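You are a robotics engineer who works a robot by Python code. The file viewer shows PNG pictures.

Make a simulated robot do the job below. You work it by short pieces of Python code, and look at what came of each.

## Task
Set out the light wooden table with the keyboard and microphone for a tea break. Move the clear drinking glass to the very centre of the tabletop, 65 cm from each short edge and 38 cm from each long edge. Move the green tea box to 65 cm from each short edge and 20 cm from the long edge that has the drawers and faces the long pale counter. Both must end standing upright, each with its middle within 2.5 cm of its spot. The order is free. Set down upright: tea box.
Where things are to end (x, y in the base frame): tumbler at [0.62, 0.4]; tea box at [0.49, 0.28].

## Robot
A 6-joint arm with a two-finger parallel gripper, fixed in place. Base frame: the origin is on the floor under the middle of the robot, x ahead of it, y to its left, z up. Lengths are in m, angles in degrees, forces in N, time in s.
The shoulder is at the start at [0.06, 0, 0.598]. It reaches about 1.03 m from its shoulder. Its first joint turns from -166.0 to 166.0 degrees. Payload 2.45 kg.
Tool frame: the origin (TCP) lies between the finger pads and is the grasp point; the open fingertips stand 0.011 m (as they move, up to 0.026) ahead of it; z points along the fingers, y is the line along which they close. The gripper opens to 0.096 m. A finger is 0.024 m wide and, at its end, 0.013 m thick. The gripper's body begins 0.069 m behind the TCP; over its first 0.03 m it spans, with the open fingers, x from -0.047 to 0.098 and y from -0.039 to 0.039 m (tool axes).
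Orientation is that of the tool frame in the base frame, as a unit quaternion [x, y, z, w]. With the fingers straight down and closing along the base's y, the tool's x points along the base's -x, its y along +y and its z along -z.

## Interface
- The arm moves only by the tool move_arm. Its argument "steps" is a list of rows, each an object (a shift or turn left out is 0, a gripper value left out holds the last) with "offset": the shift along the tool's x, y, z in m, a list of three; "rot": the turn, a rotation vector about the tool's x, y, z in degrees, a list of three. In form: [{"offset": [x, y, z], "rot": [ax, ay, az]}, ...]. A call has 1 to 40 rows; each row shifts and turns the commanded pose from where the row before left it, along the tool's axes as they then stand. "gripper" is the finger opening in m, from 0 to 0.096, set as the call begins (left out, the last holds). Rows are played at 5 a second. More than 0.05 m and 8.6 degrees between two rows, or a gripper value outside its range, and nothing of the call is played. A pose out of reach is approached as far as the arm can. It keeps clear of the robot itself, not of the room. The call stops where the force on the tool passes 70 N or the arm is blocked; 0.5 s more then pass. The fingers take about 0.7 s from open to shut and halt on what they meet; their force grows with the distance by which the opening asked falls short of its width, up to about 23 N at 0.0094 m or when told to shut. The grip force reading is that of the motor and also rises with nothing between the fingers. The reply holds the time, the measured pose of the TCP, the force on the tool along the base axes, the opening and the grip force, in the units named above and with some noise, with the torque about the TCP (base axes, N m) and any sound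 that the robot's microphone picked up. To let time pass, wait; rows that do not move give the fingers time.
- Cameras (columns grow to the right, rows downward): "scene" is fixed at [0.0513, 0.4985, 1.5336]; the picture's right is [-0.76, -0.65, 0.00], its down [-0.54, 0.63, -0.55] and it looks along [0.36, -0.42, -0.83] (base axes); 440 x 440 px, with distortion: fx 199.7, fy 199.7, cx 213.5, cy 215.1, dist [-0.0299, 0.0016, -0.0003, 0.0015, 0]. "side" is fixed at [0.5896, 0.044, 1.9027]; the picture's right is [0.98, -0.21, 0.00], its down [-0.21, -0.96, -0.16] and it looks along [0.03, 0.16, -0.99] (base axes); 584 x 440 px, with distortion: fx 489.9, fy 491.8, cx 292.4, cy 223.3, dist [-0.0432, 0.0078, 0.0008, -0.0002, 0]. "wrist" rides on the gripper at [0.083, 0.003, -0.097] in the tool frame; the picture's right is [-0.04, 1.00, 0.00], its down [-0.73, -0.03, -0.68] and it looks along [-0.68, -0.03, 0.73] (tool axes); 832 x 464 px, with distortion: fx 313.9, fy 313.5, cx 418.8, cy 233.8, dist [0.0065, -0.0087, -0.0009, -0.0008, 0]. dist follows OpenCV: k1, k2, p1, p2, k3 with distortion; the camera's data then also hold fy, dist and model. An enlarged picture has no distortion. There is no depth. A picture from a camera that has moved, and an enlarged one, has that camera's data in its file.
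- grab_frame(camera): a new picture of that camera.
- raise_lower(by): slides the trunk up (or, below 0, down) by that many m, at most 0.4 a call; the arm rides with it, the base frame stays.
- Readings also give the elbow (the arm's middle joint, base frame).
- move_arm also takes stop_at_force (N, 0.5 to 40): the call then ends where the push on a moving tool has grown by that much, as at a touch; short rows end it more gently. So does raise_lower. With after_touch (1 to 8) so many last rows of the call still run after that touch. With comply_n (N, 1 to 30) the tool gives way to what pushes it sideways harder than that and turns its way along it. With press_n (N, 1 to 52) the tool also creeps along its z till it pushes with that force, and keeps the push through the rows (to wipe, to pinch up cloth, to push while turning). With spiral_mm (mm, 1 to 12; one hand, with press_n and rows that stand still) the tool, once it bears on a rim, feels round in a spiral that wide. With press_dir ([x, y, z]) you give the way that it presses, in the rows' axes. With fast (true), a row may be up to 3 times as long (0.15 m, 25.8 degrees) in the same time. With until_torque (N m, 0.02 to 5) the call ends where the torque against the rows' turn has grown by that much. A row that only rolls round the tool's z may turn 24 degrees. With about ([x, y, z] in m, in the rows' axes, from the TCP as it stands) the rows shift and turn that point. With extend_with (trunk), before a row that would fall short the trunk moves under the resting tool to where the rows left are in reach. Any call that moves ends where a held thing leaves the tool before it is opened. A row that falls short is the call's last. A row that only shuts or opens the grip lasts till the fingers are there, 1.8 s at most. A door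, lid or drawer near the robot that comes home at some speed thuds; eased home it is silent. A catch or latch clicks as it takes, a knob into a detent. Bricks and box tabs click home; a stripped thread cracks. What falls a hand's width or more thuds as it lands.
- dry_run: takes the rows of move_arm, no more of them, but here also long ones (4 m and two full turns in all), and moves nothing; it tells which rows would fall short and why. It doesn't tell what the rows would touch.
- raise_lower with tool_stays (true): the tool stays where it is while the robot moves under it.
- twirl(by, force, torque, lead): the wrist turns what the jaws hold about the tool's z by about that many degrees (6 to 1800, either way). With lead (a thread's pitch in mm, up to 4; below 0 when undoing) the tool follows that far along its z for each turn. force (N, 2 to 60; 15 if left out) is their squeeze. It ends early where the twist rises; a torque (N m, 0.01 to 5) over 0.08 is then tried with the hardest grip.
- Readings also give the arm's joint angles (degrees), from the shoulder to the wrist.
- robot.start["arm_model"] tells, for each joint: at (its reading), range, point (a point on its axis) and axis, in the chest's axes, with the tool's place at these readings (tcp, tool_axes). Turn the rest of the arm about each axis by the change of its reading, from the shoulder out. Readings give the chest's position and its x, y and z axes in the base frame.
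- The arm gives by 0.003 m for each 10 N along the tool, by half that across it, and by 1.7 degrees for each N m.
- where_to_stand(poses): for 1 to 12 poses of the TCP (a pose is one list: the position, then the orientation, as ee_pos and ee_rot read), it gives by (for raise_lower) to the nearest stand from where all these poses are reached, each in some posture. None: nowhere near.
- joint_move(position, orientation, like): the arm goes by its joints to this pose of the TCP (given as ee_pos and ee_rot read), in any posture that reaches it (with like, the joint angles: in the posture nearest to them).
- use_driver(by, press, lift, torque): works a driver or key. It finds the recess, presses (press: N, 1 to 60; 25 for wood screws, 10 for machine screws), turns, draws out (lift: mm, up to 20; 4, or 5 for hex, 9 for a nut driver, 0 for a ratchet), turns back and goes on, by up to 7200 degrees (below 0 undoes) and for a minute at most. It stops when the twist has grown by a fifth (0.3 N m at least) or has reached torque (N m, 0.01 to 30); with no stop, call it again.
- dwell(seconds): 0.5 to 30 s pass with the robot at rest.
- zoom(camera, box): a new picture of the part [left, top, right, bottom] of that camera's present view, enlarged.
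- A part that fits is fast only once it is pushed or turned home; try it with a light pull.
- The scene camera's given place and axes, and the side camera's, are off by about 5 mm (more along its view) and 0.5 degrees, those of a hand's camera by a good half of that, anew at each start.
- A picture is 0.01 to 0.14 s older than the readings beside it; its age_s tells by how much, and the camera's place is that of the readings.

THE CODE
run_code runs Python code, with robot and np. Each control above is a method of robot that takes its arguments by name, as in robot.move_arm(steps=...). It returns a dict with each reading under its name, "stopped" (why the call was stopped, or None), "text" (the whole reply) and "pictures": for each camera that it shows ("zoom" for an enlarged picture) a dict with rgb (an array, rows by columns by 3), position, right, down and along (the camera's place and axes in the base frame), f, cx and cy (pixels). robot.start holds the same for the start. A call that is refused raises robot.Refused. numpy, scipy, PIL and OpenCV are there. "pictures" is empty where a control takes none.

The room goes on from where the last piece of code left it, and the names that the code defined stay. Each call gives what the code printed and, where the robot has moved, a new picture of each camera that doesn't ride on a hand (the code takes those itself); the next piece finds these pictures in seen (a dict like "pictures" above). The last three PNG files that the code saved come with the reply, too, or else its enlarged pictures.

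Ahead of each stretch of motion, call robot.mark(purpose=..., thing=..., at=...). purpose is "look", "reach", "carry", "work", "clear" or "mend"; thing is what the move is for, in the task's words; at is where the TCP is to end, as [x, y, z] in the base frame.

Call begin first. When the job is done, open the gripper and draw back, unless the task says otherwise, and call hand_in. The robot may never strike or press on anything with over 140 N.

Request:
begin()

```text
The code runs in /workdir/runs/start0.
time_s: 0.0
ee_pos: [0.3625, -0.0673, 0.9928]
ee_rot: [-0.001, 1.0, -0.001, 0.002]
wrist_force: [0.5, 0.3, -1.2]
wrist_torque: [-0.02, 0.01, 0.04]
grip_width: 0.0963
grip_force: 0.1
joint angles: [12.3, -8.5, 0.0, 73.1, 0.0, 115.2, -12.4]
elbow: [0.0403, 0.0069, 1.0129]
trunk travel left (down, up): [-0.133, 0.017]
chest position: [0.0004, 0.0001, 0.5981]
chest axes: [[1.0, 0.0004, 0.0], [-0.0004, 1.0, -0.0001], [0.0, 0.0001, 1.0]]
at 0 s; pictures: scene, side
```

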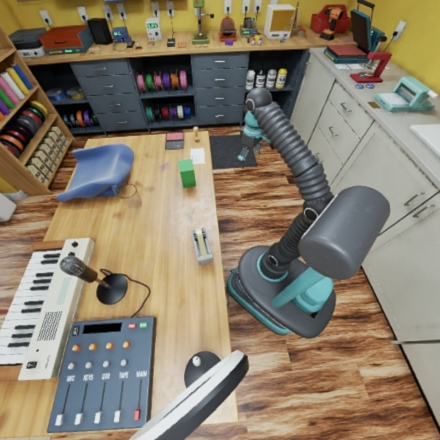

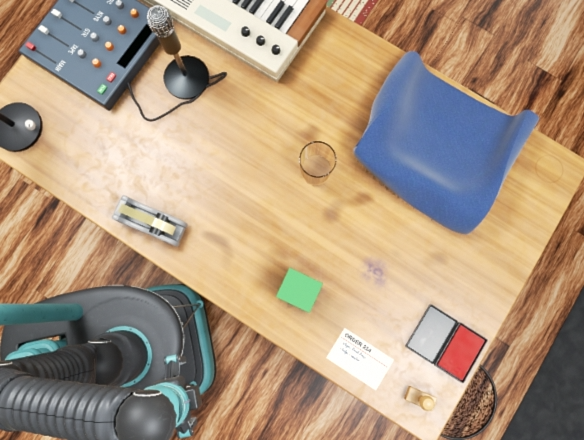

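```python
s=robot.start
for k,v in s.items():
    if k!='pictures': print(k,v)
for c,p in s['pictures'].items():
    print(c,{k:(v if k!='rgb' else v.shape) for k,v in p.items()})
from PIL import Image
for c in ['scene','side']:
    im=Image.fromarray(np.array(s['pictures'][c]['rgb']).astype('uint8'))
    im.resize((im.width*2,im.height*2),Image.LANCZOS).save(c+'0.png')
w=robot.grab_frame(camera='wrist')
print(w['text'])
p=w['pictures']['wrist'];print({k:(v if k!='rgb' else v.shape) for k,v in p.items()})
Image.fromarray(p['rgb']).save('w0.png')
```

```text
stopped None
text time_s: 0.0
ee_pos: [0.3625, -0.0673, 0.9928]
ee_rot: [-0.001, 1.0, -0.001, 0.002]
wrist_force: [0.5, 0.3, -1.2]
wrist_torque: [-0.02, 0.01, 0.04]
grip_width: 0.0963
grip_force: 0.1
joint angles: [12.3, -8.5, 0.0, 73.1, 0.0, 115.2, -12.4]
elbow: [0.0403, 0.0069, 1.0129]
trunk travel left (down, up): [-0.133, 0.017]
chest position: [0.0004, 0.0001, 0.5981]
chest axes: [[1.0, 0.0004, 0.0], [-0.0004, 1.0, -0.0001], [0.0, 0.0001, 1.0]]
time_s 0.0
ee_pos [0.3625, -0.0673, 0.9928]
ee_rot [-0.001, 1.0, -0.001, 0.002]
wrist_force [0.5, 0.3, -1.2]
wrist_torque [-0.02, 0.01, 0.04]
grip_width 0.0963
grip_force 0.1
joint angles [12.3, -8.5, 0.0, 73.1, 0.0, 115.2, -12.4]
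elbow [0.0403, 0.0069, 1.0129]
trunk travel left (down, up) [-0.133, 0.017]
chest position [0.0004, 0.0001, 0.5981]
chest axes [[1.0, 0.0004, 0.0], [-0.0004, 1.0, -0.0001], [0.0, 0.0001, 1.0]]
arm_model {'at': [12.34, -8.45, 0.0, 73.06, 0.0, 115.16, -12.38], 'range': [[-164.0, 164.0], [-84.0, 118.0], [0.0, 0.0], [2.0, 147.0], [-164.0, 164.0], [-115.0, 115.0], [-172.0, 172.0]], 'point': [[0.06, 0.0, -0.1749], [0.06, 0.0, 0.0001], [0.0421, 0.0039, 0.1235], [0.0389, 0.0045, 0.4174], [0.1306, -0.0155, 0.5063], [0.361, -0.066, 0.6183], [0.3613, -0.066, 0.5483]], 'axis': [[0.0, 0.0001, -1.0], [0.2138, 0.9769, 0.0001], [0.0, 0.0, 0.0], [0.2138, 0.9769, 0.0001], [0.8824, -0.1932, 0.4289], [0.2138, 0.9769, 0.0001], [0.0041, -0.0008, -1.0]], 'slides': [False, False, False, False, False, False, False], 'tcp': [0.3619, -0.0661, 0.3967], 'tool_axes': [[-1.0, -0.0007, -0.0041], [-0.0007, 1.0, -0.0008], [0.0041, -0.0008, -1.0]]}
scene {'position': array([0.0513, 0.4985, 1.5336]), 'right': array([-0.7567, -0.6537,  0.    ]), 'down': array([-0.5442,  0.63  , -0.554 ]), 'along': array([ 0.3622, -0.4193, -0.8325]), 'f': 199.7, 'cx': 213.5, 'cy': 215.1, 'fy': 199.7, 'dist': array([-0.0299,  0.0016, -0.0003,  0.0015,  0.    ]), 'model': 'radial', 'age_s': 0.046, 'rgb': (440, 440, 3)}
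wrist {'position': array([ 0.2793, -0.0626,  1.0904]), 'right': array([ 4.060e-02,  9.991e-01, -5.000e-04]), 'down': array([ 0.7311, -0.0294,  0.6817]), 'along': array([ 0.6811, -0.0281, -0.7316]), 'f': 313.9, 'cx': 418.8, 'cy': 233.8, 'fy': 313.5, 'dist': array([ 0.0065, -0.0087, -0.0009, -0.0008,  0.    ]), 'model': 'radial', 'age_s': 0.036, 'rgb': (464, 832, 3)}
side {'position': array([0.5896, 0.044 , 1.9027]), 'right': array([ 0.9772, -0.2123,  0.    ]), 'down': array([-0.2095, -0.9643, -0.1618]), 'along': array([ 0.0343,  0.1581, -0.9868]), 'f': 489.9, 'cx': 292.4, 'cy': 223.3, 'fy': 491.8, 'dist': array([-0.0432,  0.0078,  0.0008, -0.0002,  0.    ]), 'model': 'radial', 'age_s': 0.045, 'rgb': (440, 584, 3)}
taken
{'position': array([ 0.2793, -0.0626,  1.0904]), 'right': array([ 4.060e-02,  9.991e-01, -5.000e-04]), 'down': array([ 0.7311, -0.0294,  0.6817]), 'along': array([ 0.6811, -0.0281, -0.7316]), 'f': 313.9, 'cx': 418.8, 'cy': 233.8, 'fy': 313.5, 'dist': array([ 0.0065, -0.0087, -0.0009, -0.0008,  0.    ]), 'model': 'radial', 'age_s': 0.036, 'rgb': (464, 832, 3)}
at 0 s; pictures: scene0.png, side0.png, w0.png
```

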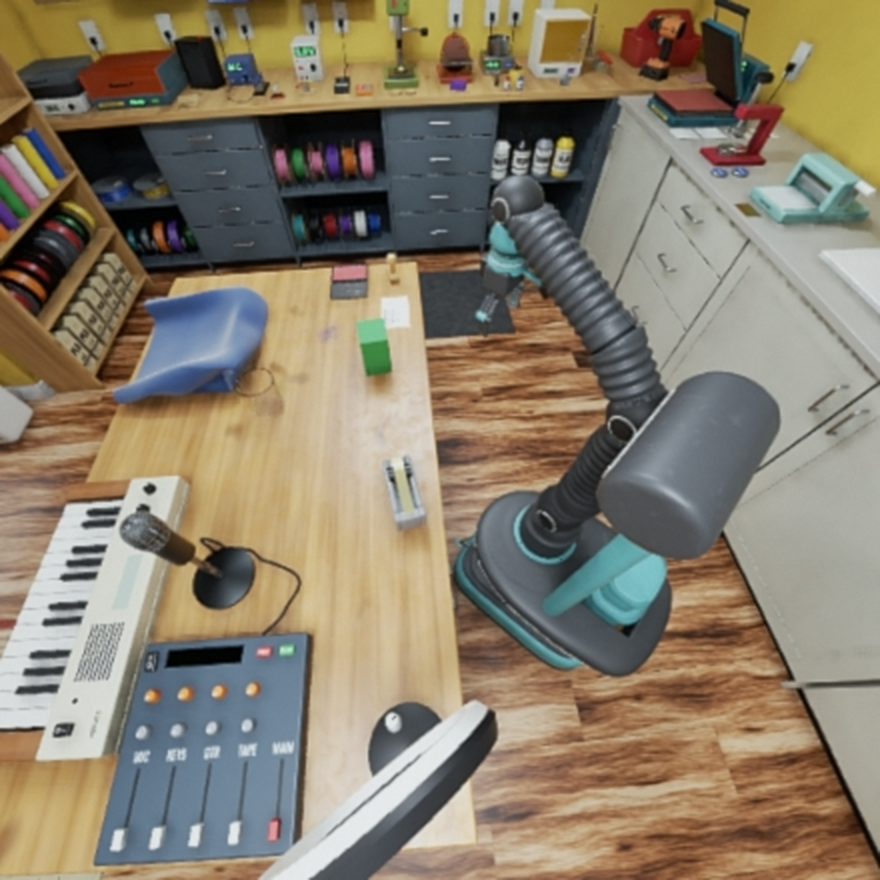

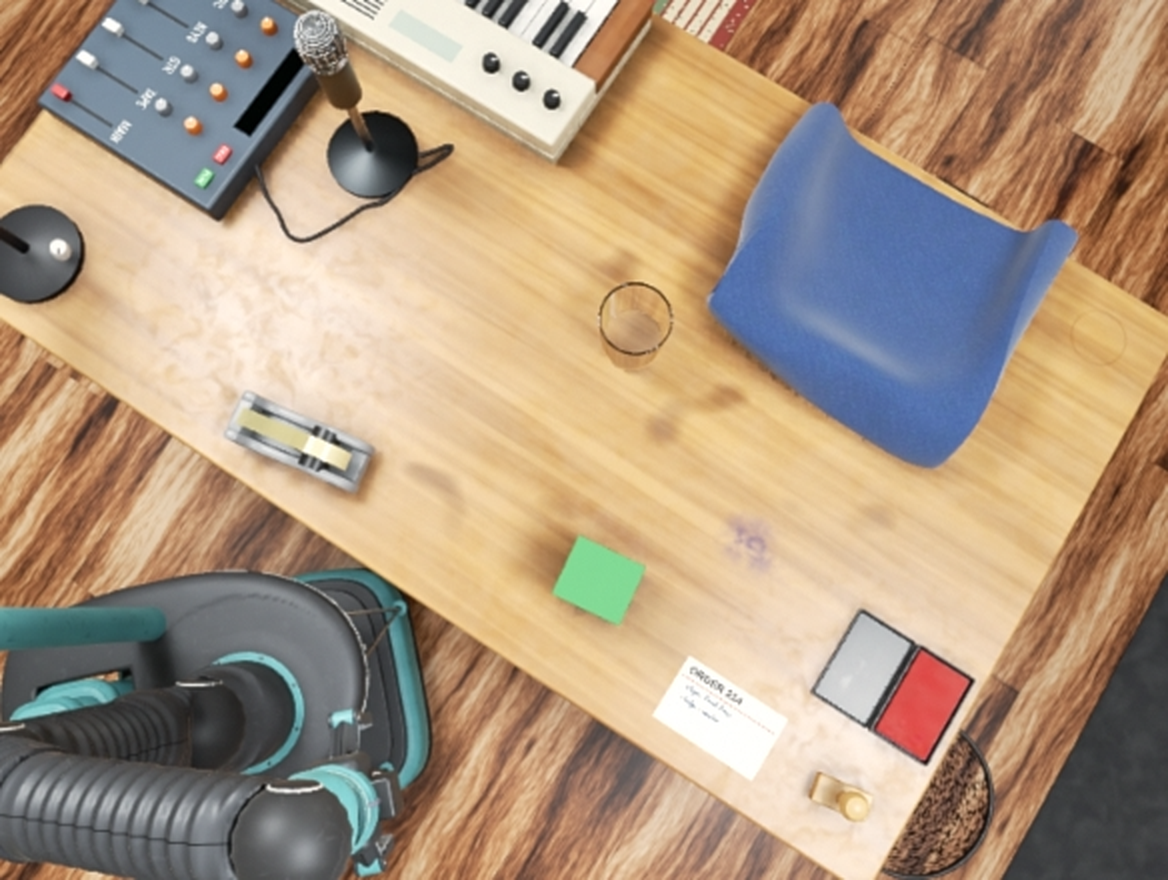

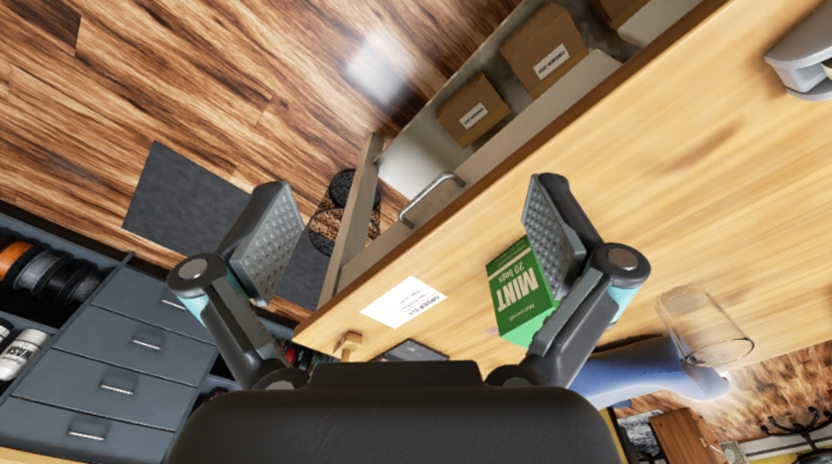

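```python
Z={}
def zoom(name,cam,box):
    r=robot.zoom(camera=cam,box=box); p=r['pictures']['zoom']; Z[name]=p
    Image.fromarray(p['rgb']).save(name+'.png')
    print(name,{k:(v if k!='rgb' else v.shape) for k,v in p.items()})
    return p
zoom('sg','side',[280,125,360,205])
zoom('sb','side',[260,250,340,330])
zoom('cg','scene',[100,165,160,225])
```

```text
sg {'position': array([0.5896, 0.044 , 1.9027]), 'right': array([ 0.9772, -0.2123,  0.    ]), 'down': array([-0.2095, -0.9643, -0.1618]), 'along': array([ 0.0343,  0.1581, -0.9868]), 'f': 2710.1, 'cx': 138.8, 'cy': 543.5, 'age_s': 0.045, 'rgb': (443, 584, 3)}
sb {'position': array([0.5896, 0.044 , 1.9027]), 'right': array([ 0.9772, -0.2123,  0.    ]), 'down': array([-0.2095, -0.9643, -0.1618]), 'along': array([ 0.0343,  0.1581, -0.9868]), 'f': 2715.7, 'cx': 249.7, 'cy': -147.4, 'age_s': 0.045, 'rgb': (443, 584, 3)}
cg {'position': array([0.0513, 0.4985, 1.5336]), 'right': array([-0.7567, -0.6537,  0.    ]), 'down': array([-0.5442,  0.63  , -0.554 ]), 'along': array([ 0.3622, -0.4193, -0.8325]), 'f': 1429.9, 'cx': 824.4, 'cy': 365.6, 'age_s': 0.046, 'rgb': (440, 440, 3)}
at 0 s; pictures: sg.png, sb.png, cg.png
```

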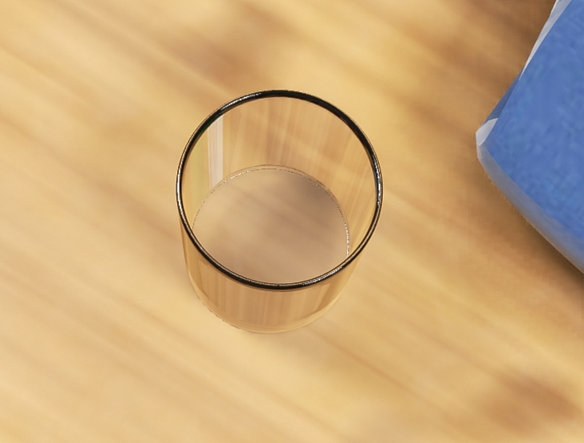

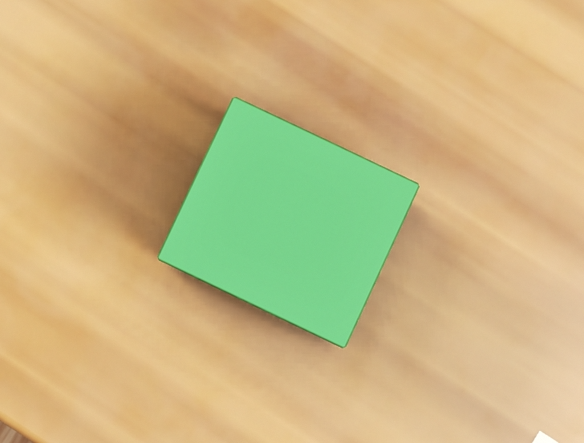

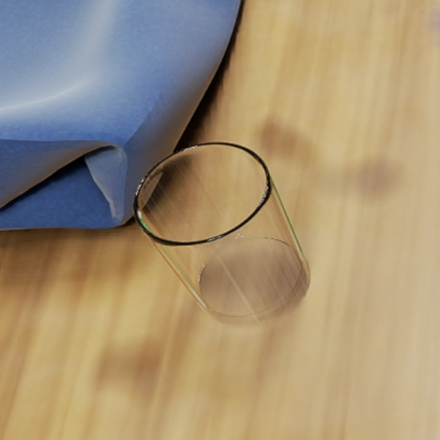

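```python
zoom('cb','scene',[158,145,218,205])
zoom('wg','wrist',[640,265,770,395])
zoom('wb','wrist',[460,225,590,355])
```

```text
cb {'position': array([0.0513, 0.4985, 1.5336]), 'right': array([-0.7567, -0.6537,  0.    ]), 'down': array([-0.5442,  0.63  , -0.554 ]), 'along': array([ 0.3622, -0.4193, -0.8325]), 'f': 1453.0, 'cx': 406.8, 'cy': 513.2, 'age_s': 0.046, 'rgb': (440, 440, 3)}
wg {'position': array([ 0.2793, -0.0626,  1.0904]), 'right': array([ 4.060e-02,  9.991e-01, -5.000e-04]), 'down': array([ 0.7311, -0.0294,  0.6817]), 'along': array([ 0.6811, -0.0281, -0.7316]), 'f': 1089.4, 'cx': -587.1, 'cy': -109.1, 'age_s': 0.036, 'rgb': (461, 832, 3)}
wb {'position': array([ 0.2793, -0.0626,  1.0904]), 'right': array([ 4.060e-02,  9.991e-01, -5.000e-04]), 'down': array([ 0.7311, -0.0294,  0.6817]), 'along': array([ 0.6811, -0.0281, -0.7316]), 'f': 1109.4, 'cx': 40.1, 'cy': 31.2, 'age_s': 0.036, 'rgb': (461, 832, 3)}
at 0 s; pictures: cb.png, wg.png, wb.png
```

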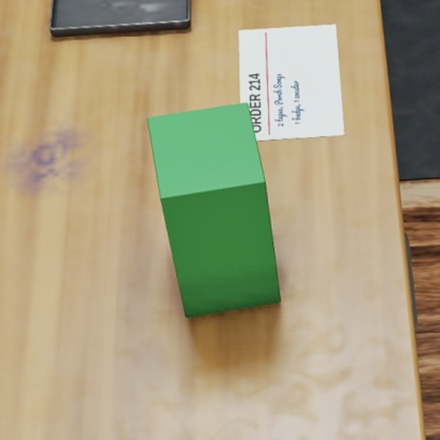

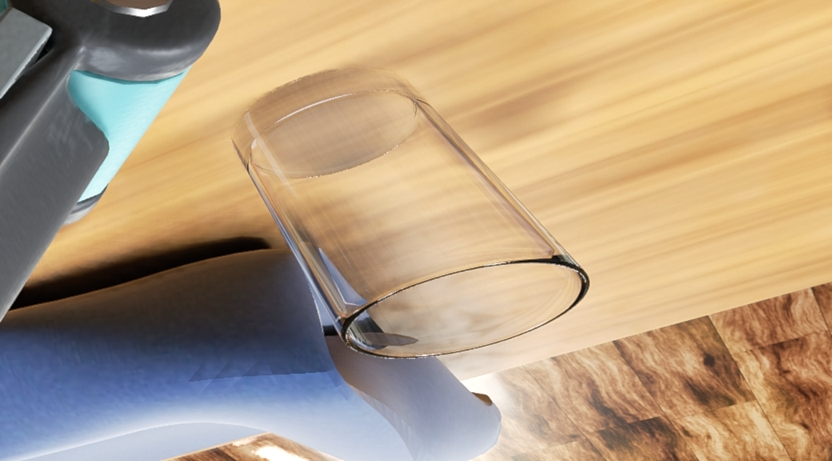

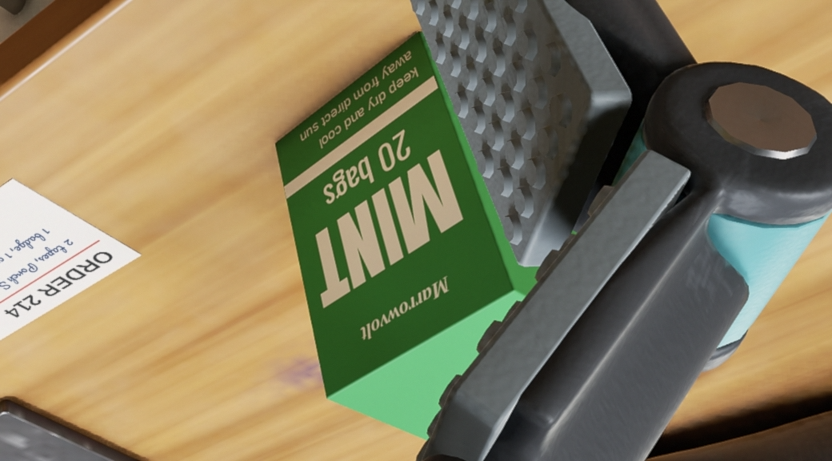

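```python
import cv2
from scipy.optimize import least_squares
from scipy.spatial.transform import Rotation as R, Slerp
def ray(p,uv):
    u,v=uv
    if 'dist' in p and p['dist'] is not None:
        K=np.array([[p['f'],0,p['cx']],[0,p.get('fy',p['f']),p['cy']],[0,0,1]])
        x,y=cv2.undistortPoints(np.array([[[u,v]]],float),K,np.array(p['dist'],float))[0,0]
    else:
        x=(u-p['cx'])/p['f'];y=(v-p['cy'])/p['f']
    d=np.array(p['along'])+x*np.array(p['right'])+y*np.array(p['down'])
    return np.array(p['position']),d/np.linalg.norm(d)
def tri(*obs):
    A=np.zeros((3,3));b=np.zeros(3);rs=[]
    for p,uv in obs:
        o,d=ray(p,uv);M=np.eye(3)-np.outer(d,d);A+=M;b+=M@o;rs.append((o,M))
    X=np.linalg.solve(A,b)
    return X,[round(float(np.linalg.norm(M@(X-o))),4) for o,M in rs]
def onz(p,uv,z):
    o,d=ray(p,uv);return o+d*(z-o[2])/d[2]
def proj(p,X):
    X=np.atleast_2d(X)-np.array(p['position'])
    c=np.c_[X@np.array(p['right']),X@np.array(p['down']),X@np.array(p['along'])]
    if 'dist' in p:
        K=np.array([[p['f'],0,p['cx']],[0,p.get('fy',p['f']),p['cy']],[0,0,1]])
        return cv2.projectPoints(c,np.zeros(3),np.zeros(3),K,np.array(p['dist'],float))[0][:,0]
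    return np.c_[p['cx']+p['f']*c[:,0]/c[:,2],p['cy']+p['f']*c[:,1]/c[:,2]]
np.set_printoptions(precision=4,suppress=True)
# box top corners
A=tri((Z['sb'],(234,97)),(Z['cb'],(161,198)))
B=tri((Z['sb'],(419,185)),(Z['cb'],(148,117)))
C=tri((Z['sb'],(345,348)),(Z['cb'],(247,103)),(Z['wb'],(328,398)))
D=tri((Z['sb'],(159,259)),(Z['cb'],(265,182)),(Z['wb'],(514,289)))
for q in (A,B,C,D):print(q)
print([np.linalg.norm(a[0]-b[0]) for a,b in((A,B),(B,C),(C,D),(D,A))])
print('bottom D',tri((Z['cb'],(281,302)),(Z['wb'],(420,32))))
print('rim centre',tri((Z['sg'],(279.5,190)),(Z['cg'],(203,193.5)),(Z['wg'],(465,308))))
print('inner bottom centre',tri((Z['sg'],(271,243)),(Z['cg'],(251,277)),(Z['wg'],(333,133))))
print('paper',tri((Z['cb'],(344,134)),(Z['wb'],(13,179))))
```

```text
(array([0.5944, 0.1104, 0.9038]), [0.0077, 0.0077])
(array([0.6538, 0.0648, 0.903 ]), [0.0076, 0.0076])
(array([0.6138, 0.0156, 0.9072]), [0.0067, 0.008, 0.002])
(array([0.5546, 0.0605, 0.9074]), [0.007, 0.008, 0.0016])
[np.float64(0.0748836229049569), np.float64(0.06357443051697806), np.float64(0.07426997693769846), np.float64(0.06391426525847282)]
bottom D (array([0.5438, 0.0584, 0.808 ]), [0.003, 0.003])
rim centre (array([0.7003, 0.3254, 0.8889]), [0.0085, 0.0106, 0.0036])
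inner bottom centre (array([0.7009, 0.3256, 0.8076]), [0.0096, 0.0123, 0.0038])
paper (array([ 0.6173, -0.0867,  0.8103]), [0.0013, 0.0013])
at 0 s; pictures: none, as the robot has not moved
```

```python
zoom('s1','side',[380,330,500,440])
zoom('s2','side',[484,100,584,220])
zoom('s3','side',[120,340,240,440])
```

```text
s1 {'position': array([0.5896, 0.044 , 1.9027]), 'right': array([ 0.9772, -0.2123,  0.    ]), 'down': array([-0.2095, -0.9643, -0.1618]), 'along': array([ 0.0343,  0.1581, -0.9868]), 'f': 1931.2, 'cx': -296.8, 'cy': -420.4, 'age_s': 0.045, 'rgb': (443, 584, 3)}
s2 {'position': array([0.5896, 0.044 , 1.9027]), 'right': array([ 0.9772, -0.2123,  0.    ]), 'down': array([-0.2095, -0.9643, -0.1618]), 'along': array([ 0.0343,  0.1581, -0.9868]), 'f': 1780.3, 'cx': -511.1, 'cy': 455.1, 'age_s': 0.045, 'rgb': (443, 584, 3)}
s3 {'position': array([0.5896, 0.044 , 1.9027]), 'right': array([ 0.9772, -0.2123,  0.    ]), 'down': array([-0.2095, -0.9643, -0.1618]), 'along': array([ 0.0343,  0.1581, -0.9868]), 'f': 2127.1, 'cx': 784.7, 'cy': -505.8, 'age_s': 0.045, 'rgb': (443, 584, 3)}
at 0 s; pictures: s1.png, s2.png, s3.png
```

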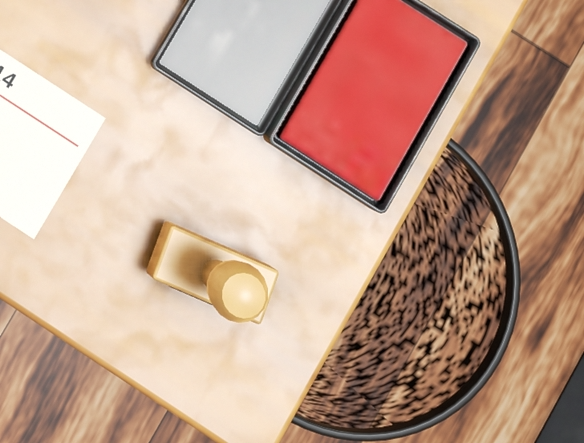

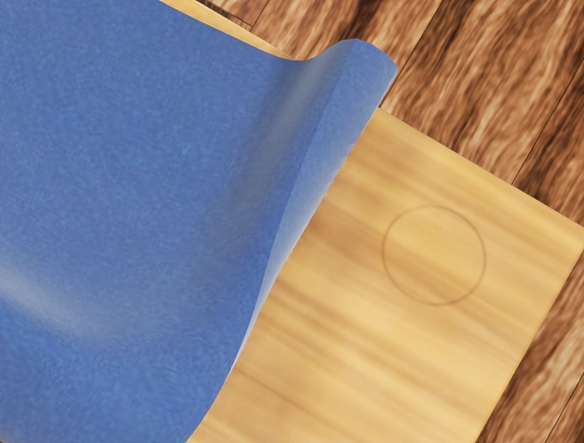

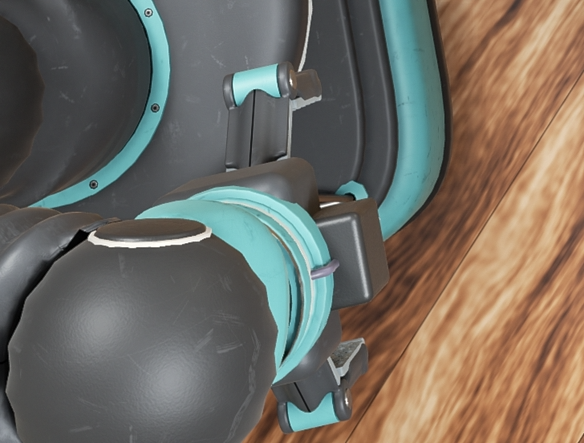

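```python
zoom('c1','scene',[160,115,220,175])
zoom('c2','scene',[70,115,130,175])
zoom('c3','scene',[220,105,280,165])
```

```text
c1 {'position': array([0.0513, 0.4985, 1.5336]), 'right': array([-0.7567, -0.6537,  0.    ]), 'down': array([-0.5442,  0.63  , -0.554 ]), 'along': array([ 0.3622, -0.4193, -0.8325]), 'f': 1442.4, 'cx': 392.0, 'cy': 730.0, 'age_s': 0.046, 'rgb': (440, 440, 3)}
c2 {'position': array([0.0513, 0.4985, 1.5336]), 'right': array([-0.7567, -0.6537,  0.    ]), 'down': array([-0.5442,  0.63  , -0.554 ]), 'along': array([ 0.3622, -0.4193, -0.8325]), 'f': 1389.6, 'cx': 1025.5, 'cy': 717.2, 'age_s': 0.046, 'rgb': (440, 440, 3)}
c3 {'position': array([0.0513, 0.4985, 1.5336]), 'right': array([-0.7567, -0.6537,  0.    ]), 'down': array([-0.5442,  0.63  , -0.554 ]), 'along': array([ 0.3622, -0.4193, -0.8325]), 'f': 1436.1, 'cx': -44.6, 'cy': 800.5, 'age_s': 0.046, 'rgb': (440, 440, 3)}
at 0 s; pictures: c1.png, c2.png, c3.png
```

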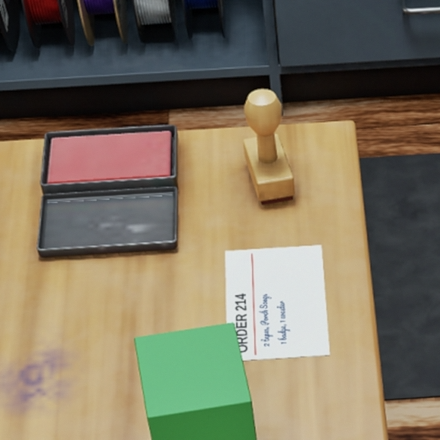

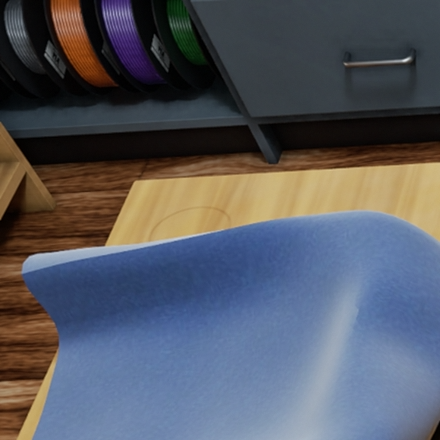

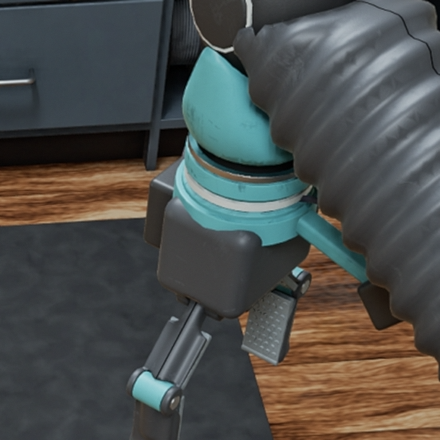

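```python
zoom('c4','scene',[172,215,232,275])
zoom('s4','side',[100,180,200,260])
zoom('w4','wrist',[702,0,832,130])
```

```text
c4 {'position': array([0.0513, 0.4985, 1.5336]), 'right': array([-0.7567, -0.6537,  0.    ]), 'down': array([-0.5442,  0.63  , -0.554 ]), 'along': array([ 0.3622, -0.4193, -0.8325]), 'f': 1457.3, 'cx': 304.7, 'cy': 0.5, 'age_s': 0.046, 'rgb': (440, 440, 3)}
s4 {'position': array([0.5896, 0.044 , 1.9027]), 'right': array([ 0.9772, -0.2123,  0.    ]), 'down': array([-0.2095, -0.9643, -0.1618]), 'along': array([ 0.0343,  0.1581, -0.9868]), 'f': 2704.4, 'cx': 1082.0, 'cy': 239.8, 'age_s': 0.045, 'rgb': (443, 584, 3)}
w4 {'position': array([ 0.2793, -0.0626,  1.0904]), 'right': array([ 0.0406,  0.9991, -0.0005]), 'down': array([ 0.7311, -0.0294,  0.6817]), 'along': array([ 0.6811, -0.0281, -0.7316]), 'f': 1042.7, 'cx': -637.2, 'cy': 806.0, 'age_s': 0.036, 'rgb': (461, 832, 3)}
at 0 s; pictures: c4.png, s4.png, w4.png
```

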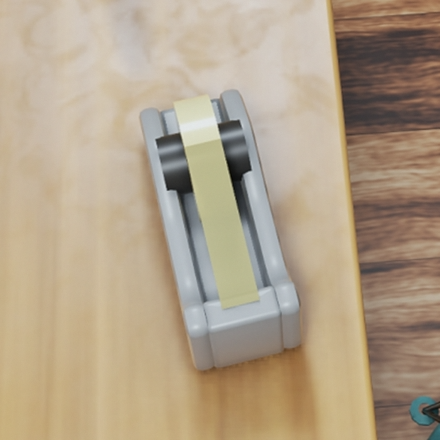

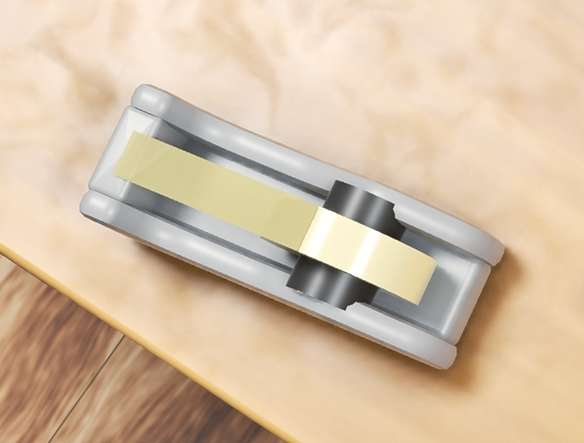

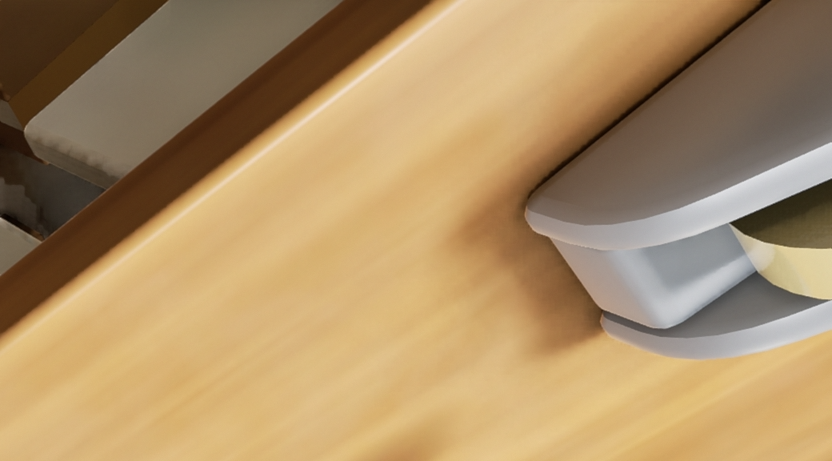

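```python
zoom('c5','scene',[180,370,250,440])
zoom('s5','side',[0,50,100,190])
zoom('w1','wrist',[280,260,460,380])
```

```text
c5 {'position': array([0.0513, 0.4985, 1.5336]), 'right': array([-0.7567, -0.6537,  0.    ]), 'down': array([-0.5442,  0.63  , -0.554 ]), 'along': array([ 0.3622, -0.4193, -0.8325]), 'f': 1147.3, 'cx': 213.5, 'cy': -906.7, 'age_s': 0.046, 'rgb': (440, 440, 3)}
s5 {'position': array([0.5896, 0.044 , 1.9027]), 'right': array([ 0.9772, -0.2123,  0.    ]), 'down': array([-0.2095, -0.9643, -0.1618]), 'along': array([ 0.0343,  0.1581, -0.9868]), 'f': 1518.3, 'cx': 933.7, 'cy': 546.4, 'age_s': 0.045, 'rgb': (443, 584, 3)}
w1 {'position': array([ 0.2793, -0.0626,  1.0904]), 'right': array([ 0.0406,  0.9991, -0.0005]), 'down': array([ 0.7311, -0.0294,  0.6817]), 'along': array([ 0.6811, -0.0281, -0.7316]), 'f': 1202.7, 'cx': 602.3, 'cy': -100.5, 'age_s': 0.036, 'rgb': (461, 832, 3)}
at 0 s; pictures: c5.png, s5.png, w1.png
```

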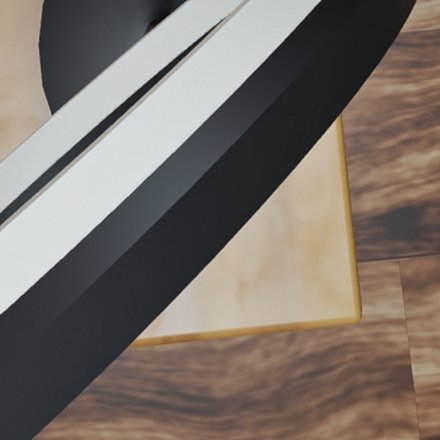

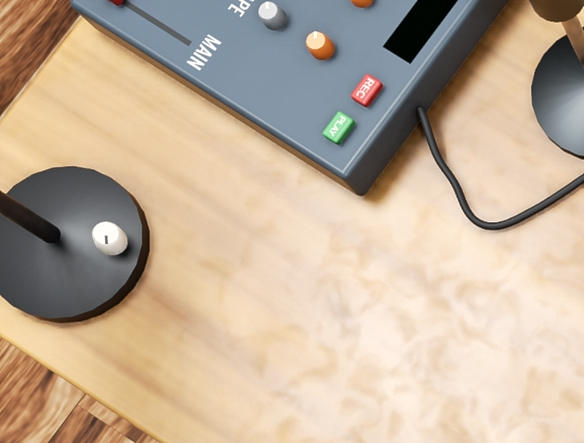

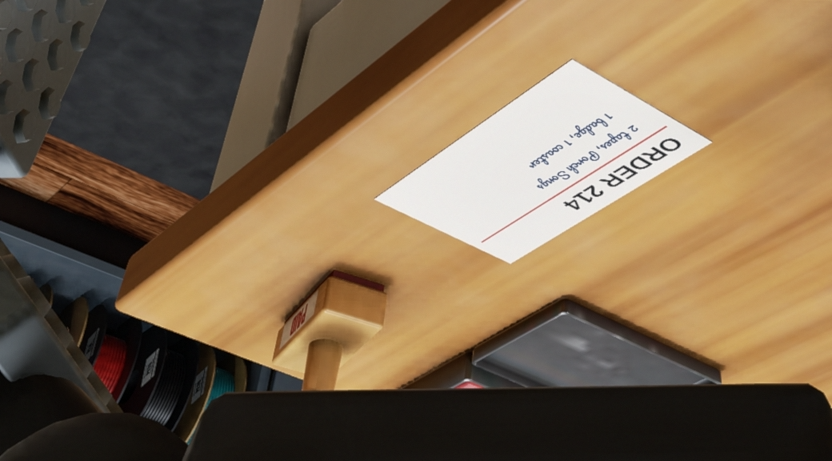

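```python
zoom('s6','side',[315,315,405,400])
zoom('c6','scene',[110,300,210,380])
zoom('c7','scene',[228,130,272,174])
```

```text
s6 {'position': array([0.5896, 0.044 , 1.9027]), 'right': array([ 0.9772, -0.2123,  0.    ]), 'down': array([-0.2095, -0.9643, -0.1618]), 'along': array([ 0.0343,  0.1581, -0.9868]), 'f': 2529.6, 'cx': -59.2, 'cy': -472.4, 'age_s': 0.045, 'rgb': (443, 584, 3)}
c6 {'position': array([0.0513, 0.4985, 1.5336]), 'right': array([-0.7567, -0.6537,  0.    ]), 'down': array([-0.5442,  0.63  , -0.554 ]), 'along': array([ 0.3622, -0.4193, -0.8325]), 'f': 849.1, 'cx': 455.0, 'cy': -323.5, 'age_s': 0.046, 'rgb': (440, 440, 3)}
c7 {'position': array([0.0513, 0.4985, 1.5336]), 'right': array([-0.7567, -0.6537,  0.    ]), 'down': array([-0.5442,  0.63  , -0.554 ]), 'along': array([ 0.3622, -0.4193, -0.8325]), 'f': 1973.3, 'cx': -142.2, 'cy': 846.4, 'age_s': 0.046, 'rgb': (440, 440, 3)}
at 0 s; pictures: s6.png, c6.png, c7.png
```

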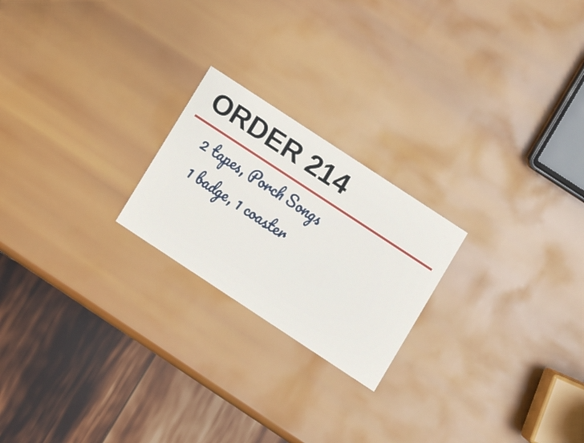

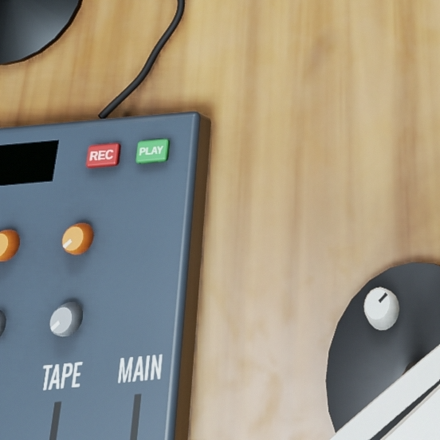

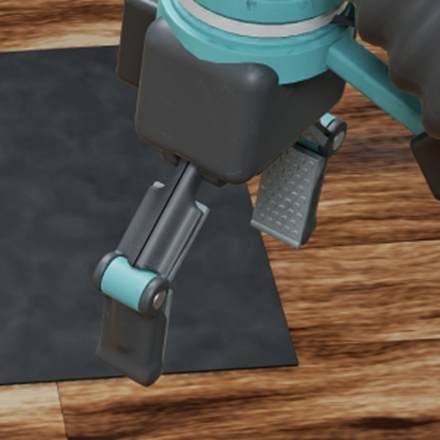

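```python
Z['w0']=w['pictures']['wrist']
def camof(n): return {'s':0,'c':1,'w':2}[n[0]]
TOOLR={}
R0=R.from_quat(s['ee_rot']);P0=np.array(s['ee_pos'])
def corr(n,cp):
    p=dict(Z[n]);k=camof(n);t=cp[k,:3];r=R.from_rotvec(cp[k,3:])
    if k==2:
        Rt=TOOLR.get(n,R0);t=Rt.apply(t);r=Rt*r*Rt.inv()
    p['position']=np.array(p['position'])+t
    for a in('right','down','along'):p[a]=r.apply(np.array(p[a]))
    return p
names=['zt','tcx','tcy','tyaw','bx','by','byaw','bl','bw','bh','gx','gy','gh','gi','kx','ky','kz']
x0=dict(zt=0.8,tcx=.62,tcy=.4,tyaw=np.radians(-46),bx=.604,by=.063,byaw=np.radians(-37),bl=.075,bw=.064,bh=.11,gx=.7,gy=.325,gh=.1,gi=.012,kx=.014,ky=.063,kz=-.03)
free={'p1':[.62,-.08],'p2':[.66,-.04],'p3':[.75,-.12],'p4':[.7,-.17],'rec':[.3,.6,.85],'play':[.3,.6,.85],'knob':[.05,.55,.83],'t1':[.26,.3,.85],'t2':[.26,.3,.85]}
def unpack(x):
    cp=x[:18].reshape(3,6);v=dict(zip(names,x[18:18+len(names)]));i=18+len(names)
    for k,a in free.items():
        v[k]=x[i:i+len(a)];i+=len(a)
    return cp,v
def pts(v):
    P={}
    for k,a in free.items():P[k]=np.r_[v[k],v['zt']] if len(a)==2 else v[k]
    u=np.array([np.cos(v['byaw']),np.sin(v['byaw']),0]);n=np.array([-u[1],u[0],0]);c=np.array([v['bx'],v['by'],v['zt']])
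    for k,(a,b) in dict(A=(-1,1),B=(1,1),C=(1,-1),D=(-1,-1)).items():
        P[k+'0']=c+a*u*v['bl']/2+b*n*v['bw']/2;P[k]=P[k+'0']+[0,0,v['bh']]
    u=np.array([np.cos(v['tyaw']),np.sin(v['tyaw']),0]);n=np.array([-u[1],u[0],0]);c=np.array([v['tcx'],v['tcy'],v['zt']-.001])
    for k,(a,b) in dict(TA=(-1,1),TB=(1,1),TC=(1,-1),TD=(-1,-1)).items():P[k]=c+a*u*.649+b*n*.379
    P['rim']=np.array([v['gx'],v['gy'],v['zt']+v['gh']]);P['inb']=np.array([v['gx'],v['gy'],v['zt']+v['gi']])
    for k,(a,b) in {'k++':(1,1),'k+-':(1,-1),'k-+':(-1,1),'k--':(-1,-1)}.items():
        P[k]=P0+R0.apply([a*v['kx'],b*v['ky'],v['kz']])
    return P
OBS=[('A','sb',(234,97)),('A','cb',(161,198)),('B','sb',(419,185)),('B','cb',(148,117)),('C','sb',(345,348)),('C','cb',(247,103)),('C','wb',(328,398)),
('D','sb',(159,259)),('D','cb',(265,182)),('D','wb',(514,289)),('D0','cb',(281,302)),('D0','wb',(420,32)),('A0','cb',(185,318)),('C0','wb',(276,143)),
('rim','sg',(279.5,190)),('rim','cg',(203,193.5)),('rim','wg',(463,309)),('inb','cg',(251,277)),('inb','wg',(333,133)),
('p1','s6',(116,221)),('p1','cb',(344,134)),('p1','w1',(573,59)),('p2','s6',(211,66)),('p2','w1',(712,142)),('p3','s6',(467,234)),('p3','cb',(239,30)),('p3','w1',(511,264)),('p4','s6',(374,391)),('p4','cb',(335,24)),('p4','w1',(375,199)),
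('rec','s5',(366,90)),('rec','c6',(102,155)),('play','s5',(338,128)),('play','c6',(151,151)),('knob','s5',(106,236)),('knob','c6',(380,303)),
('t1','s4',(135,131)),('t1','c4',(222,307)),('t2','s4',(115,176)),('t2','c4',(260,301)),
('TC','c1',(354,121)),('TC','w1',(116,308)),('TB','c2',(134,181)),('TD','c5',(361,320)),('TB','s2',(591,230)),('TC','s1',(263,467)),
('k++','c7',(159,299)),('k+-','c7',(338,139)),('k++','w0',(622,259)),('k+-','w0',(193,269)),('k-+','s3',(293,80)),('k--','s3',(347,403))]
def res(x,show=False):
    cp,v=unpack(x);P=pts(v);r=[]
    for k,n,uv in OBS:
        e=proj(corr(n,cp),P[k])[0]-uv
        sg=4 if k[0] in 'Tk' else 1.5
        if show:print(k,n,e.round(1))
        r+=list(e/sg)
    for k,f in enumerate((1,1,.6)):
        r+=list(cp[k,:3]/(.005*f))+list(cp[k,3:]/np.radians(.5*f))
    r+=[(v['tcx']-.62)/.004,(v['tcy']-.4)/.004]
    return np.array(r)
xi=np.r_[np.zeros(18),[x0[k] for k in names],np.concatenate([a for a in free.values()])]
sol=least_squares(res,xi,loss='soft_l1',x_scale=.01)
res(sol.x,True);CP,V=unpack(sol.x)
print(CP[:,:3],np.degrees(CP[:,3:]))
cov=np.linalg.inv(sol.jac.T@sol.jac);sd=np.sqrt(np.diag(cov))
for i,k in enumerate(names):print(k,round(V[k],4),round(sd[18+i],4))
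print(np.degrees([V['tyaw'],V['byaw']]))
```

```text
A sb [0.6 0.8]
A cb [-0.4  0.5]
B sb [ 0.1 -0.2]
B cb [-0.7  0.9]
C sb [-0.2 -0.5]
C cb [ 0.2 -0.5]
C wb [-0.6 -0.4]
D sb [-0.1 -0.1]
D cb [-0.  -0.2]
D wb [0.5 0.6]
D0 cb [-0.3 -0.1]
D0 wb [-0.1 -1.2]
A0 cb [ 1.2 -0.1]
C0 wb [-0.1  0.4]
rim sg [-0.7  0.4]
rim cg [-0.7  0. ]
rim wg [-0.3  0.3]
inb cg [-0.9 -0.5]
inb wg [ 0.1 -0.5]
p1 s6 [-0.1 -0. ]
p1 cb [0.5 0.7]
p1 w1 [-0.   0.6]
p2 s6 [0.  0.6]
p2 w1 [0.5 0.1]
p3 s6 [ 0.4 -0.3]
p3 cb [ 0.5 -0.1]
p3 w1 [-0.  -0.6]
p4 s6 [ 0. -0.]
p4 cb [ 1.  -0.1]
p4 w1 [0.3 0.4]
rec s5 [-0.  0.]
rec c6 [-0.  0.]
play s5 [ 0.2 -0.5]
play c6 [ 0.4 -0. ]
knob s5 [-0.2  0.3]
knob c6 [-0.3  0. ]
t1 s4 [-0.1  0.2]
t1 c4 [-0.2  0. ]
t2 s4 [ 0.  -0.1]
t2 c4 [ 0.1 -0. ]
TC c1 [ 2.2 -0.6]
TC w1 [-1.2 -1. ]
TB c2 [-6.8  0.7]
TD c5 [ 0.3 -1.5]
TB s2 [ 2.1 -5.1]
TC s1 [-6.3  3.4]
k++ c7 [-0.6  0.8]
k+- c7 [ 1.  -0.6]
k++ w0 [ 0.2 -0.1]
k+- w0 [0.4 1.1]
k-+ s3 [-1.2 -0.8]
k-- s3 [ 1.  -2.9]
[[-0.0041  0.0009 -0.0005]
 [-0.0023  0.0071  0.0008]
 [-0.0029  0.0025  0.0001]] [[-0.0689 -0.0229  0.0654]
 [ 0.5232 -0.8059 -0.1656]
 [ 0.1653  0.2517 -0.1092]]
zt 0.798 0.0029
tcx 0.6228 0.0025
tcy 0.4088 0.002
tyaw -0.7861 0.004
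bx 0.6057 0.001
by 0.0673 0.0012
byaw -0.6524 0.0056
bl 0.0743 0.0004
bw 0.0644 0.0005
bh 0.1091 0.0007
gx 0.7032 0.0018
gy 0.33 0.0017
gh 0.0908 0.0012
gi 0.0094 0.0014
kx 0.0124 0.0009
ky 0.0618 0.0009
kz -0.0371 0.0027
[-45.0414 -37.3787]
at 0 s; pictures: none, as the robot has not moved
```

```python
zr=V['zt']+V['gh']
p=corr('sg',CP)
for uv in [(176.5,190),(382.5,190),(279,89.5),(280,291)]:
    q=onz(p,uv,zr);print('rim',q,np.hypot(q[0]-V['gx'],q[1]-V['gy']))
for uv in [(268,333),(200,300)]:
    q=onz(p,uv,V['zt']);print('base',q,np.hypot(q[0]-V['gx'],q[1]-V['gy']))
print('blue corner',tri((p,(477,135)),(corr('cg',CP),(122,222))))
Z['s0']=s['pictures']['side'];Z['c0']=s['pictures']['scene']
print('mic',tri((corr('s0',CP),(160,21)),(corr('c0',CP),(72,265))))
SH=np.array([.06,0])
def ori(yaw,tilt):
    return R.from_euler('z',yaw,degrees=True)*R.from_euler('y',-tilt,degrees=True)*R.from_quat([0,1,0,0])
print(ori(27,38).as_matrix())
def rows_from(poses,p,r):
    rows=[]
    for q,rq in poses:
        rows.append({'offset':[float(a) for a in r.inv().apply(q-p)],'rot':[float(a) for a in np.degrees((r.inv()*rq).as_rotvec())]})
        p,r=q,rq
    return rows
from math import comb
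def bez(ctrl,r0,r1,n,rs=(0,1),ease=True):
    ctrl=np.array(ctrl,float);m=len(ctrl)-1
    t=np.linspace(0,1,400);Bz=sum(comb(m,i)*((1-t)**(m-i)*t**i)[:,None]*ctrl[i] for i in range(m+1))
    L=np.r_[0,np.cumsum(np.linalg.norm(np.diff(Bz,axis=0),axis=1))]
    sl=Slerp([0,1],R.concatenate([r0,r1]));out=[]
    for k in range(1,n+1):
        u=k/n
        if ease:u=.25*u+.75*(.5-.5*np.cos(np.pi*u))
        q=np.array([np.interp(u*L[-1],L,Bz[:,j]) for j in range(3)])
        out.append((q,sl(float(np.clip((u-rs[0])/(rs[1]-rs[0]),0,1)))))
    return out
def pose(r):return np.array(r['ee_pos']),R.from_quat(r['ee_rot'])
def chk(rows):print(len(rows),'max step',max(np.linalg.norm(a['offset']) for a in rows),max(np.linalg.norm(a['rot']) for a in rows))
G=np.array([V['gx'],V['gy'],V['zt']+.055]);RG=ori(29,38);zg=RG.apply([0,0,1])
PRE=G-.09*zg
path=bez([P0,[.45,.12,1.0],PRE-.06*zg,PRE],R0,RG,16,rs=(0,.92))
rows=rows_from(path,P0,R0);chk(rows)
print(robot.dry_run(steps=rows)['text'])
GT=np.array([.62,.403,G[2]]);RT=ori(35,38)
BX=np.array([V['bx'],V['by'],V['zt']+.08]);RB=ori(np.degrees(V['byaw']),0)
BT=np.array([.491,.278,BX[2]])
up=np.array([0,0,1.])
full=[(PRE,RG),(G,RG),(G+.04*up,RG),(GT+.04*up,RT),(GT,RT),(GT-.1*RT.apply([0,0,1]),RT),(BX+.075*up,RB),(BX,RB),(BX+.04*up,RB),(BT+.04*up,RB),(BT,RB),(BT+.11*up,RB)]
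print(robot.dry_run(steps=rows_from(full,P0,R0))['text'])
```

```text
rim [0.6644 0.3385 0.8887] 0.03964896494069945
rim [0.7424 0.3217 0.8887] 0.040099450627209696
rim [0.7121 0.3697 0.8887] 0.040668614814537644
rim [0.6948 0.2908 0.8887] 0.0400773272597217
base [0.6957 0.2963 0.798 ] 0.03454662883827458
base [0.671  0.3161 0.798 ] 0.03506710698418351
blue corner (array([0.7983, 0.3577, 0.8141]), [0.001, 0.001])
mic (array([0.4495, 0.6185, 1.0446]), [0.0004, 0.0004])
[[-0.7021 -0.454   0.5486]
 [-0.3577  0.891   0.2795]
 [-0.6157  0.     -0.788 ]]
16 max step 0.043260470483336484 4.5599206121212665
every row is in reach
would fall short: row 7, 12 (row 7: joint 5 at its end (1 is at the shoulder); short by 0.024 m and 7.0 degrees; no clear posture reaches the last pose from here; it does with the tool turned by [24.0, -18.0, 0.0] degrees about the base axes; with extend_with the robot looks for a place from which the rows are in reach)
at 0 s; pictures: scene, side
```

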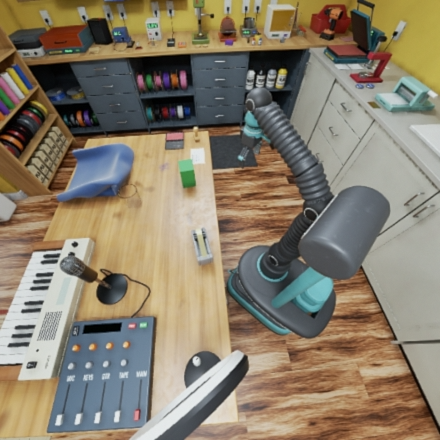

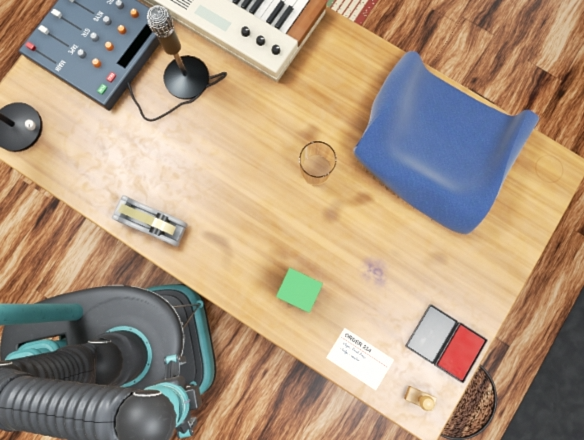

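```python
def on_toolx(n,uv,x):
    o,d=ray(corr(n,CP),uv);o=R0.inv().apply(o-P0);d=R0.inv().apply(d)
    return o+d*(x-o[0])/d[0]
for nm,uv in [('prox tip inner',(648,150)),('prox tip outer',(690,172)),('prox mid',(540,285)),('prox root',(432,432)),('bump',(478,345)),('distal pad rear',(592,92)),('distal rear outer',(632,97))]:
    print(nm,on_toolx('wb',uv,.011))
for nm,uv in [('tip',(532,175)),('tipL',(287,182)),('prox root',(527,357)),('prox rootL',(283,360))]:
    print(nm,on_toolx('w0',uv,.011))
zoom('wf','wrist',[440,160,700,400])
zoom('sf','side',[155,345,195,385])
```

```text
prox tip inner [ 0.011   0.0529 -0.0387]
prox tip outer [ 0.011   0.0552 -0.0411]
prox mid [ 0.011   0.0403 -0.0512]
prox root [ 0.011   0.0298 -0.0622]
bump [ 0.011   0.0345 -0.0559]
distal pad rear [ 0.011   0.0509 -0.0322]
distal rear outer [ 0.011   0.0539 -0.0329]
tip [0.011  0.0492 0.0101]
tipL [ 0.011  -0.0497  0.011 ]
prox root [ 0.011   0.0286 -0.0646]
prox rootL [ 0.011  -0.0269 -0.0643]
wf {'position': array([ 0.2793, -0.0626,  1.0904]), 'right': array([ 0.0406,  0.9991, -0.0005]), 'down': array([ 0.7311, -0.0294,  0.6817]), 'along': array([ 0.6811, -0.0281, -0.7316]), 'f': 598.8, 'cx': 125.7, 'cy': 140.7, 'age_s': 0.036, 'rgb': (461, 832, 3)}
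sf {'position': array([0.5896, 0.044 , 1.9027]), 'right': array([ 0.9772, -0.2123,  0.    ]), 'down': array([-0.2095, -0.9643, -0.1618]), 'along': array([ 0.0343,  0.1581, -0.9868]), 'f': 5359.2, 'cx': 1583.7, 'cy': -1331.3, 'age_s': 0.045, 'rgb': (443, 584, 3)}
at 0 s; pictures: wf.png, sf.png
```

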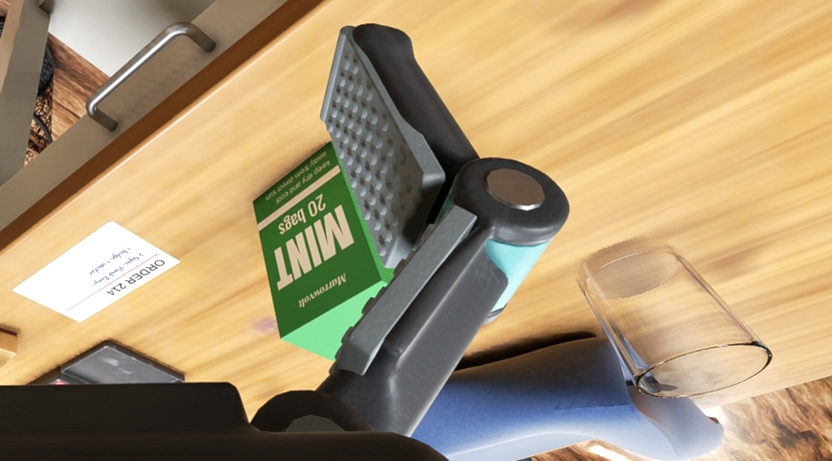

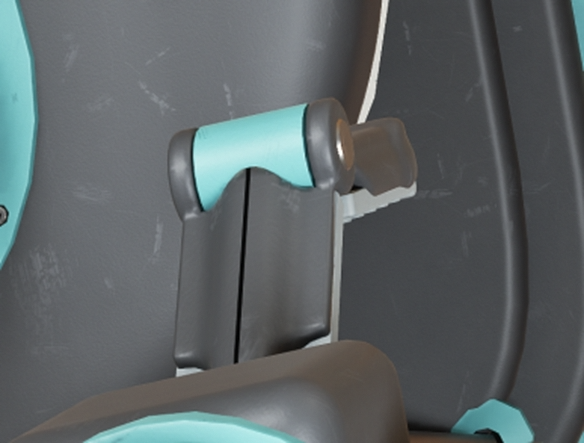

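```python
G=np.array([V['gx'],V['gy'],V['zt']+.060]);PRE=G-.085*zg
GT=np.array([.62,.403,G[2]])
RB=ori(np.degrees(V['byaw'])+90,30);RBT=ori(45,30)
BX=np.array([V['bx'],V['by'],V['zt']+.082]);BT=np.array([.491,.278,BX[2]])
full=[(PRE,RG),(G,RG),(G+.04*up,RG),(GT+.04*up,RT),(GT,RT),(GT-.1*RT.apply([0,0,1]),RT),(BX-.12*RB.apply([0,0,1]),RB),(BX,RB),(BX+.04*up,RB),(BT+.04*up,RBT),(BT,RBT),(BT-.14*RBT.apply([0,0,1]),RBT)]
print(robot.dry_run(steps=rows_from(full,P0,R0))['text'])
path=bez([P0,[.45,.12,1.0],PRE-.06*zg,PRE],R0,RG,16,rs=(0,.92))
rows=rows_from(path,P0,R0);chk(rows)
t=robot.dry_run(steps=rows)['text'];print(t)
if t.startswith('every'):
    robot.mark(purpose='reach',thing='clear drinking glass',at=G.tolist())
    r=robot.move_arm(steps=rows,gripper=.096);print(r['text'],list(r['pictures']))
    print(PRE,RG.as_quat())
    g=robot.grab_frame(camera='wrist');Z['wa']=g['pictures']['wrist'];TOOLR['wa']=pose(r)[1]
    Image.fromarray(Z['wa']['rgb']).save('wa.png')
```

```text
every row is in reach
16 max step 0.04349381728522803 4.5599206121212665
every row is in reach
time_s: 3.7
ee_pos: [0.6576, 0.3059, 0.9266]
ee_rot: [-0.236, 0.916, 0.081, 0.314]
wrist_force: [-0.2, 0.5, 0.0]
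wrist_torque: [0.01, 0.02, 0.01]
grip_width: 0.0963
grip_force: 0.0
joint angles: [-26.6, 18.3, 0.0, 59.3, 1.6, 64.5, -2.5]
elbow: [0.2083, 0.0746, 0.9803]
joints allow a turn about the tool's z of: [170.0, -170.0]
trunk travel left (down, up): [-0.133, 0.017]
chest position: [0.0005, 0.0002, 0.5981]
chest axes: [[1.0, 0.0, -0.0001], [0.0, 1.0, -0.0002], [0.0001, 0.0002, 1.0]] []
[0.6574 0.3046 0.9249] [-0.2367  0.9154  0.0815  0.3152]
at 4 s; pictures: scene, side, wa.png
```

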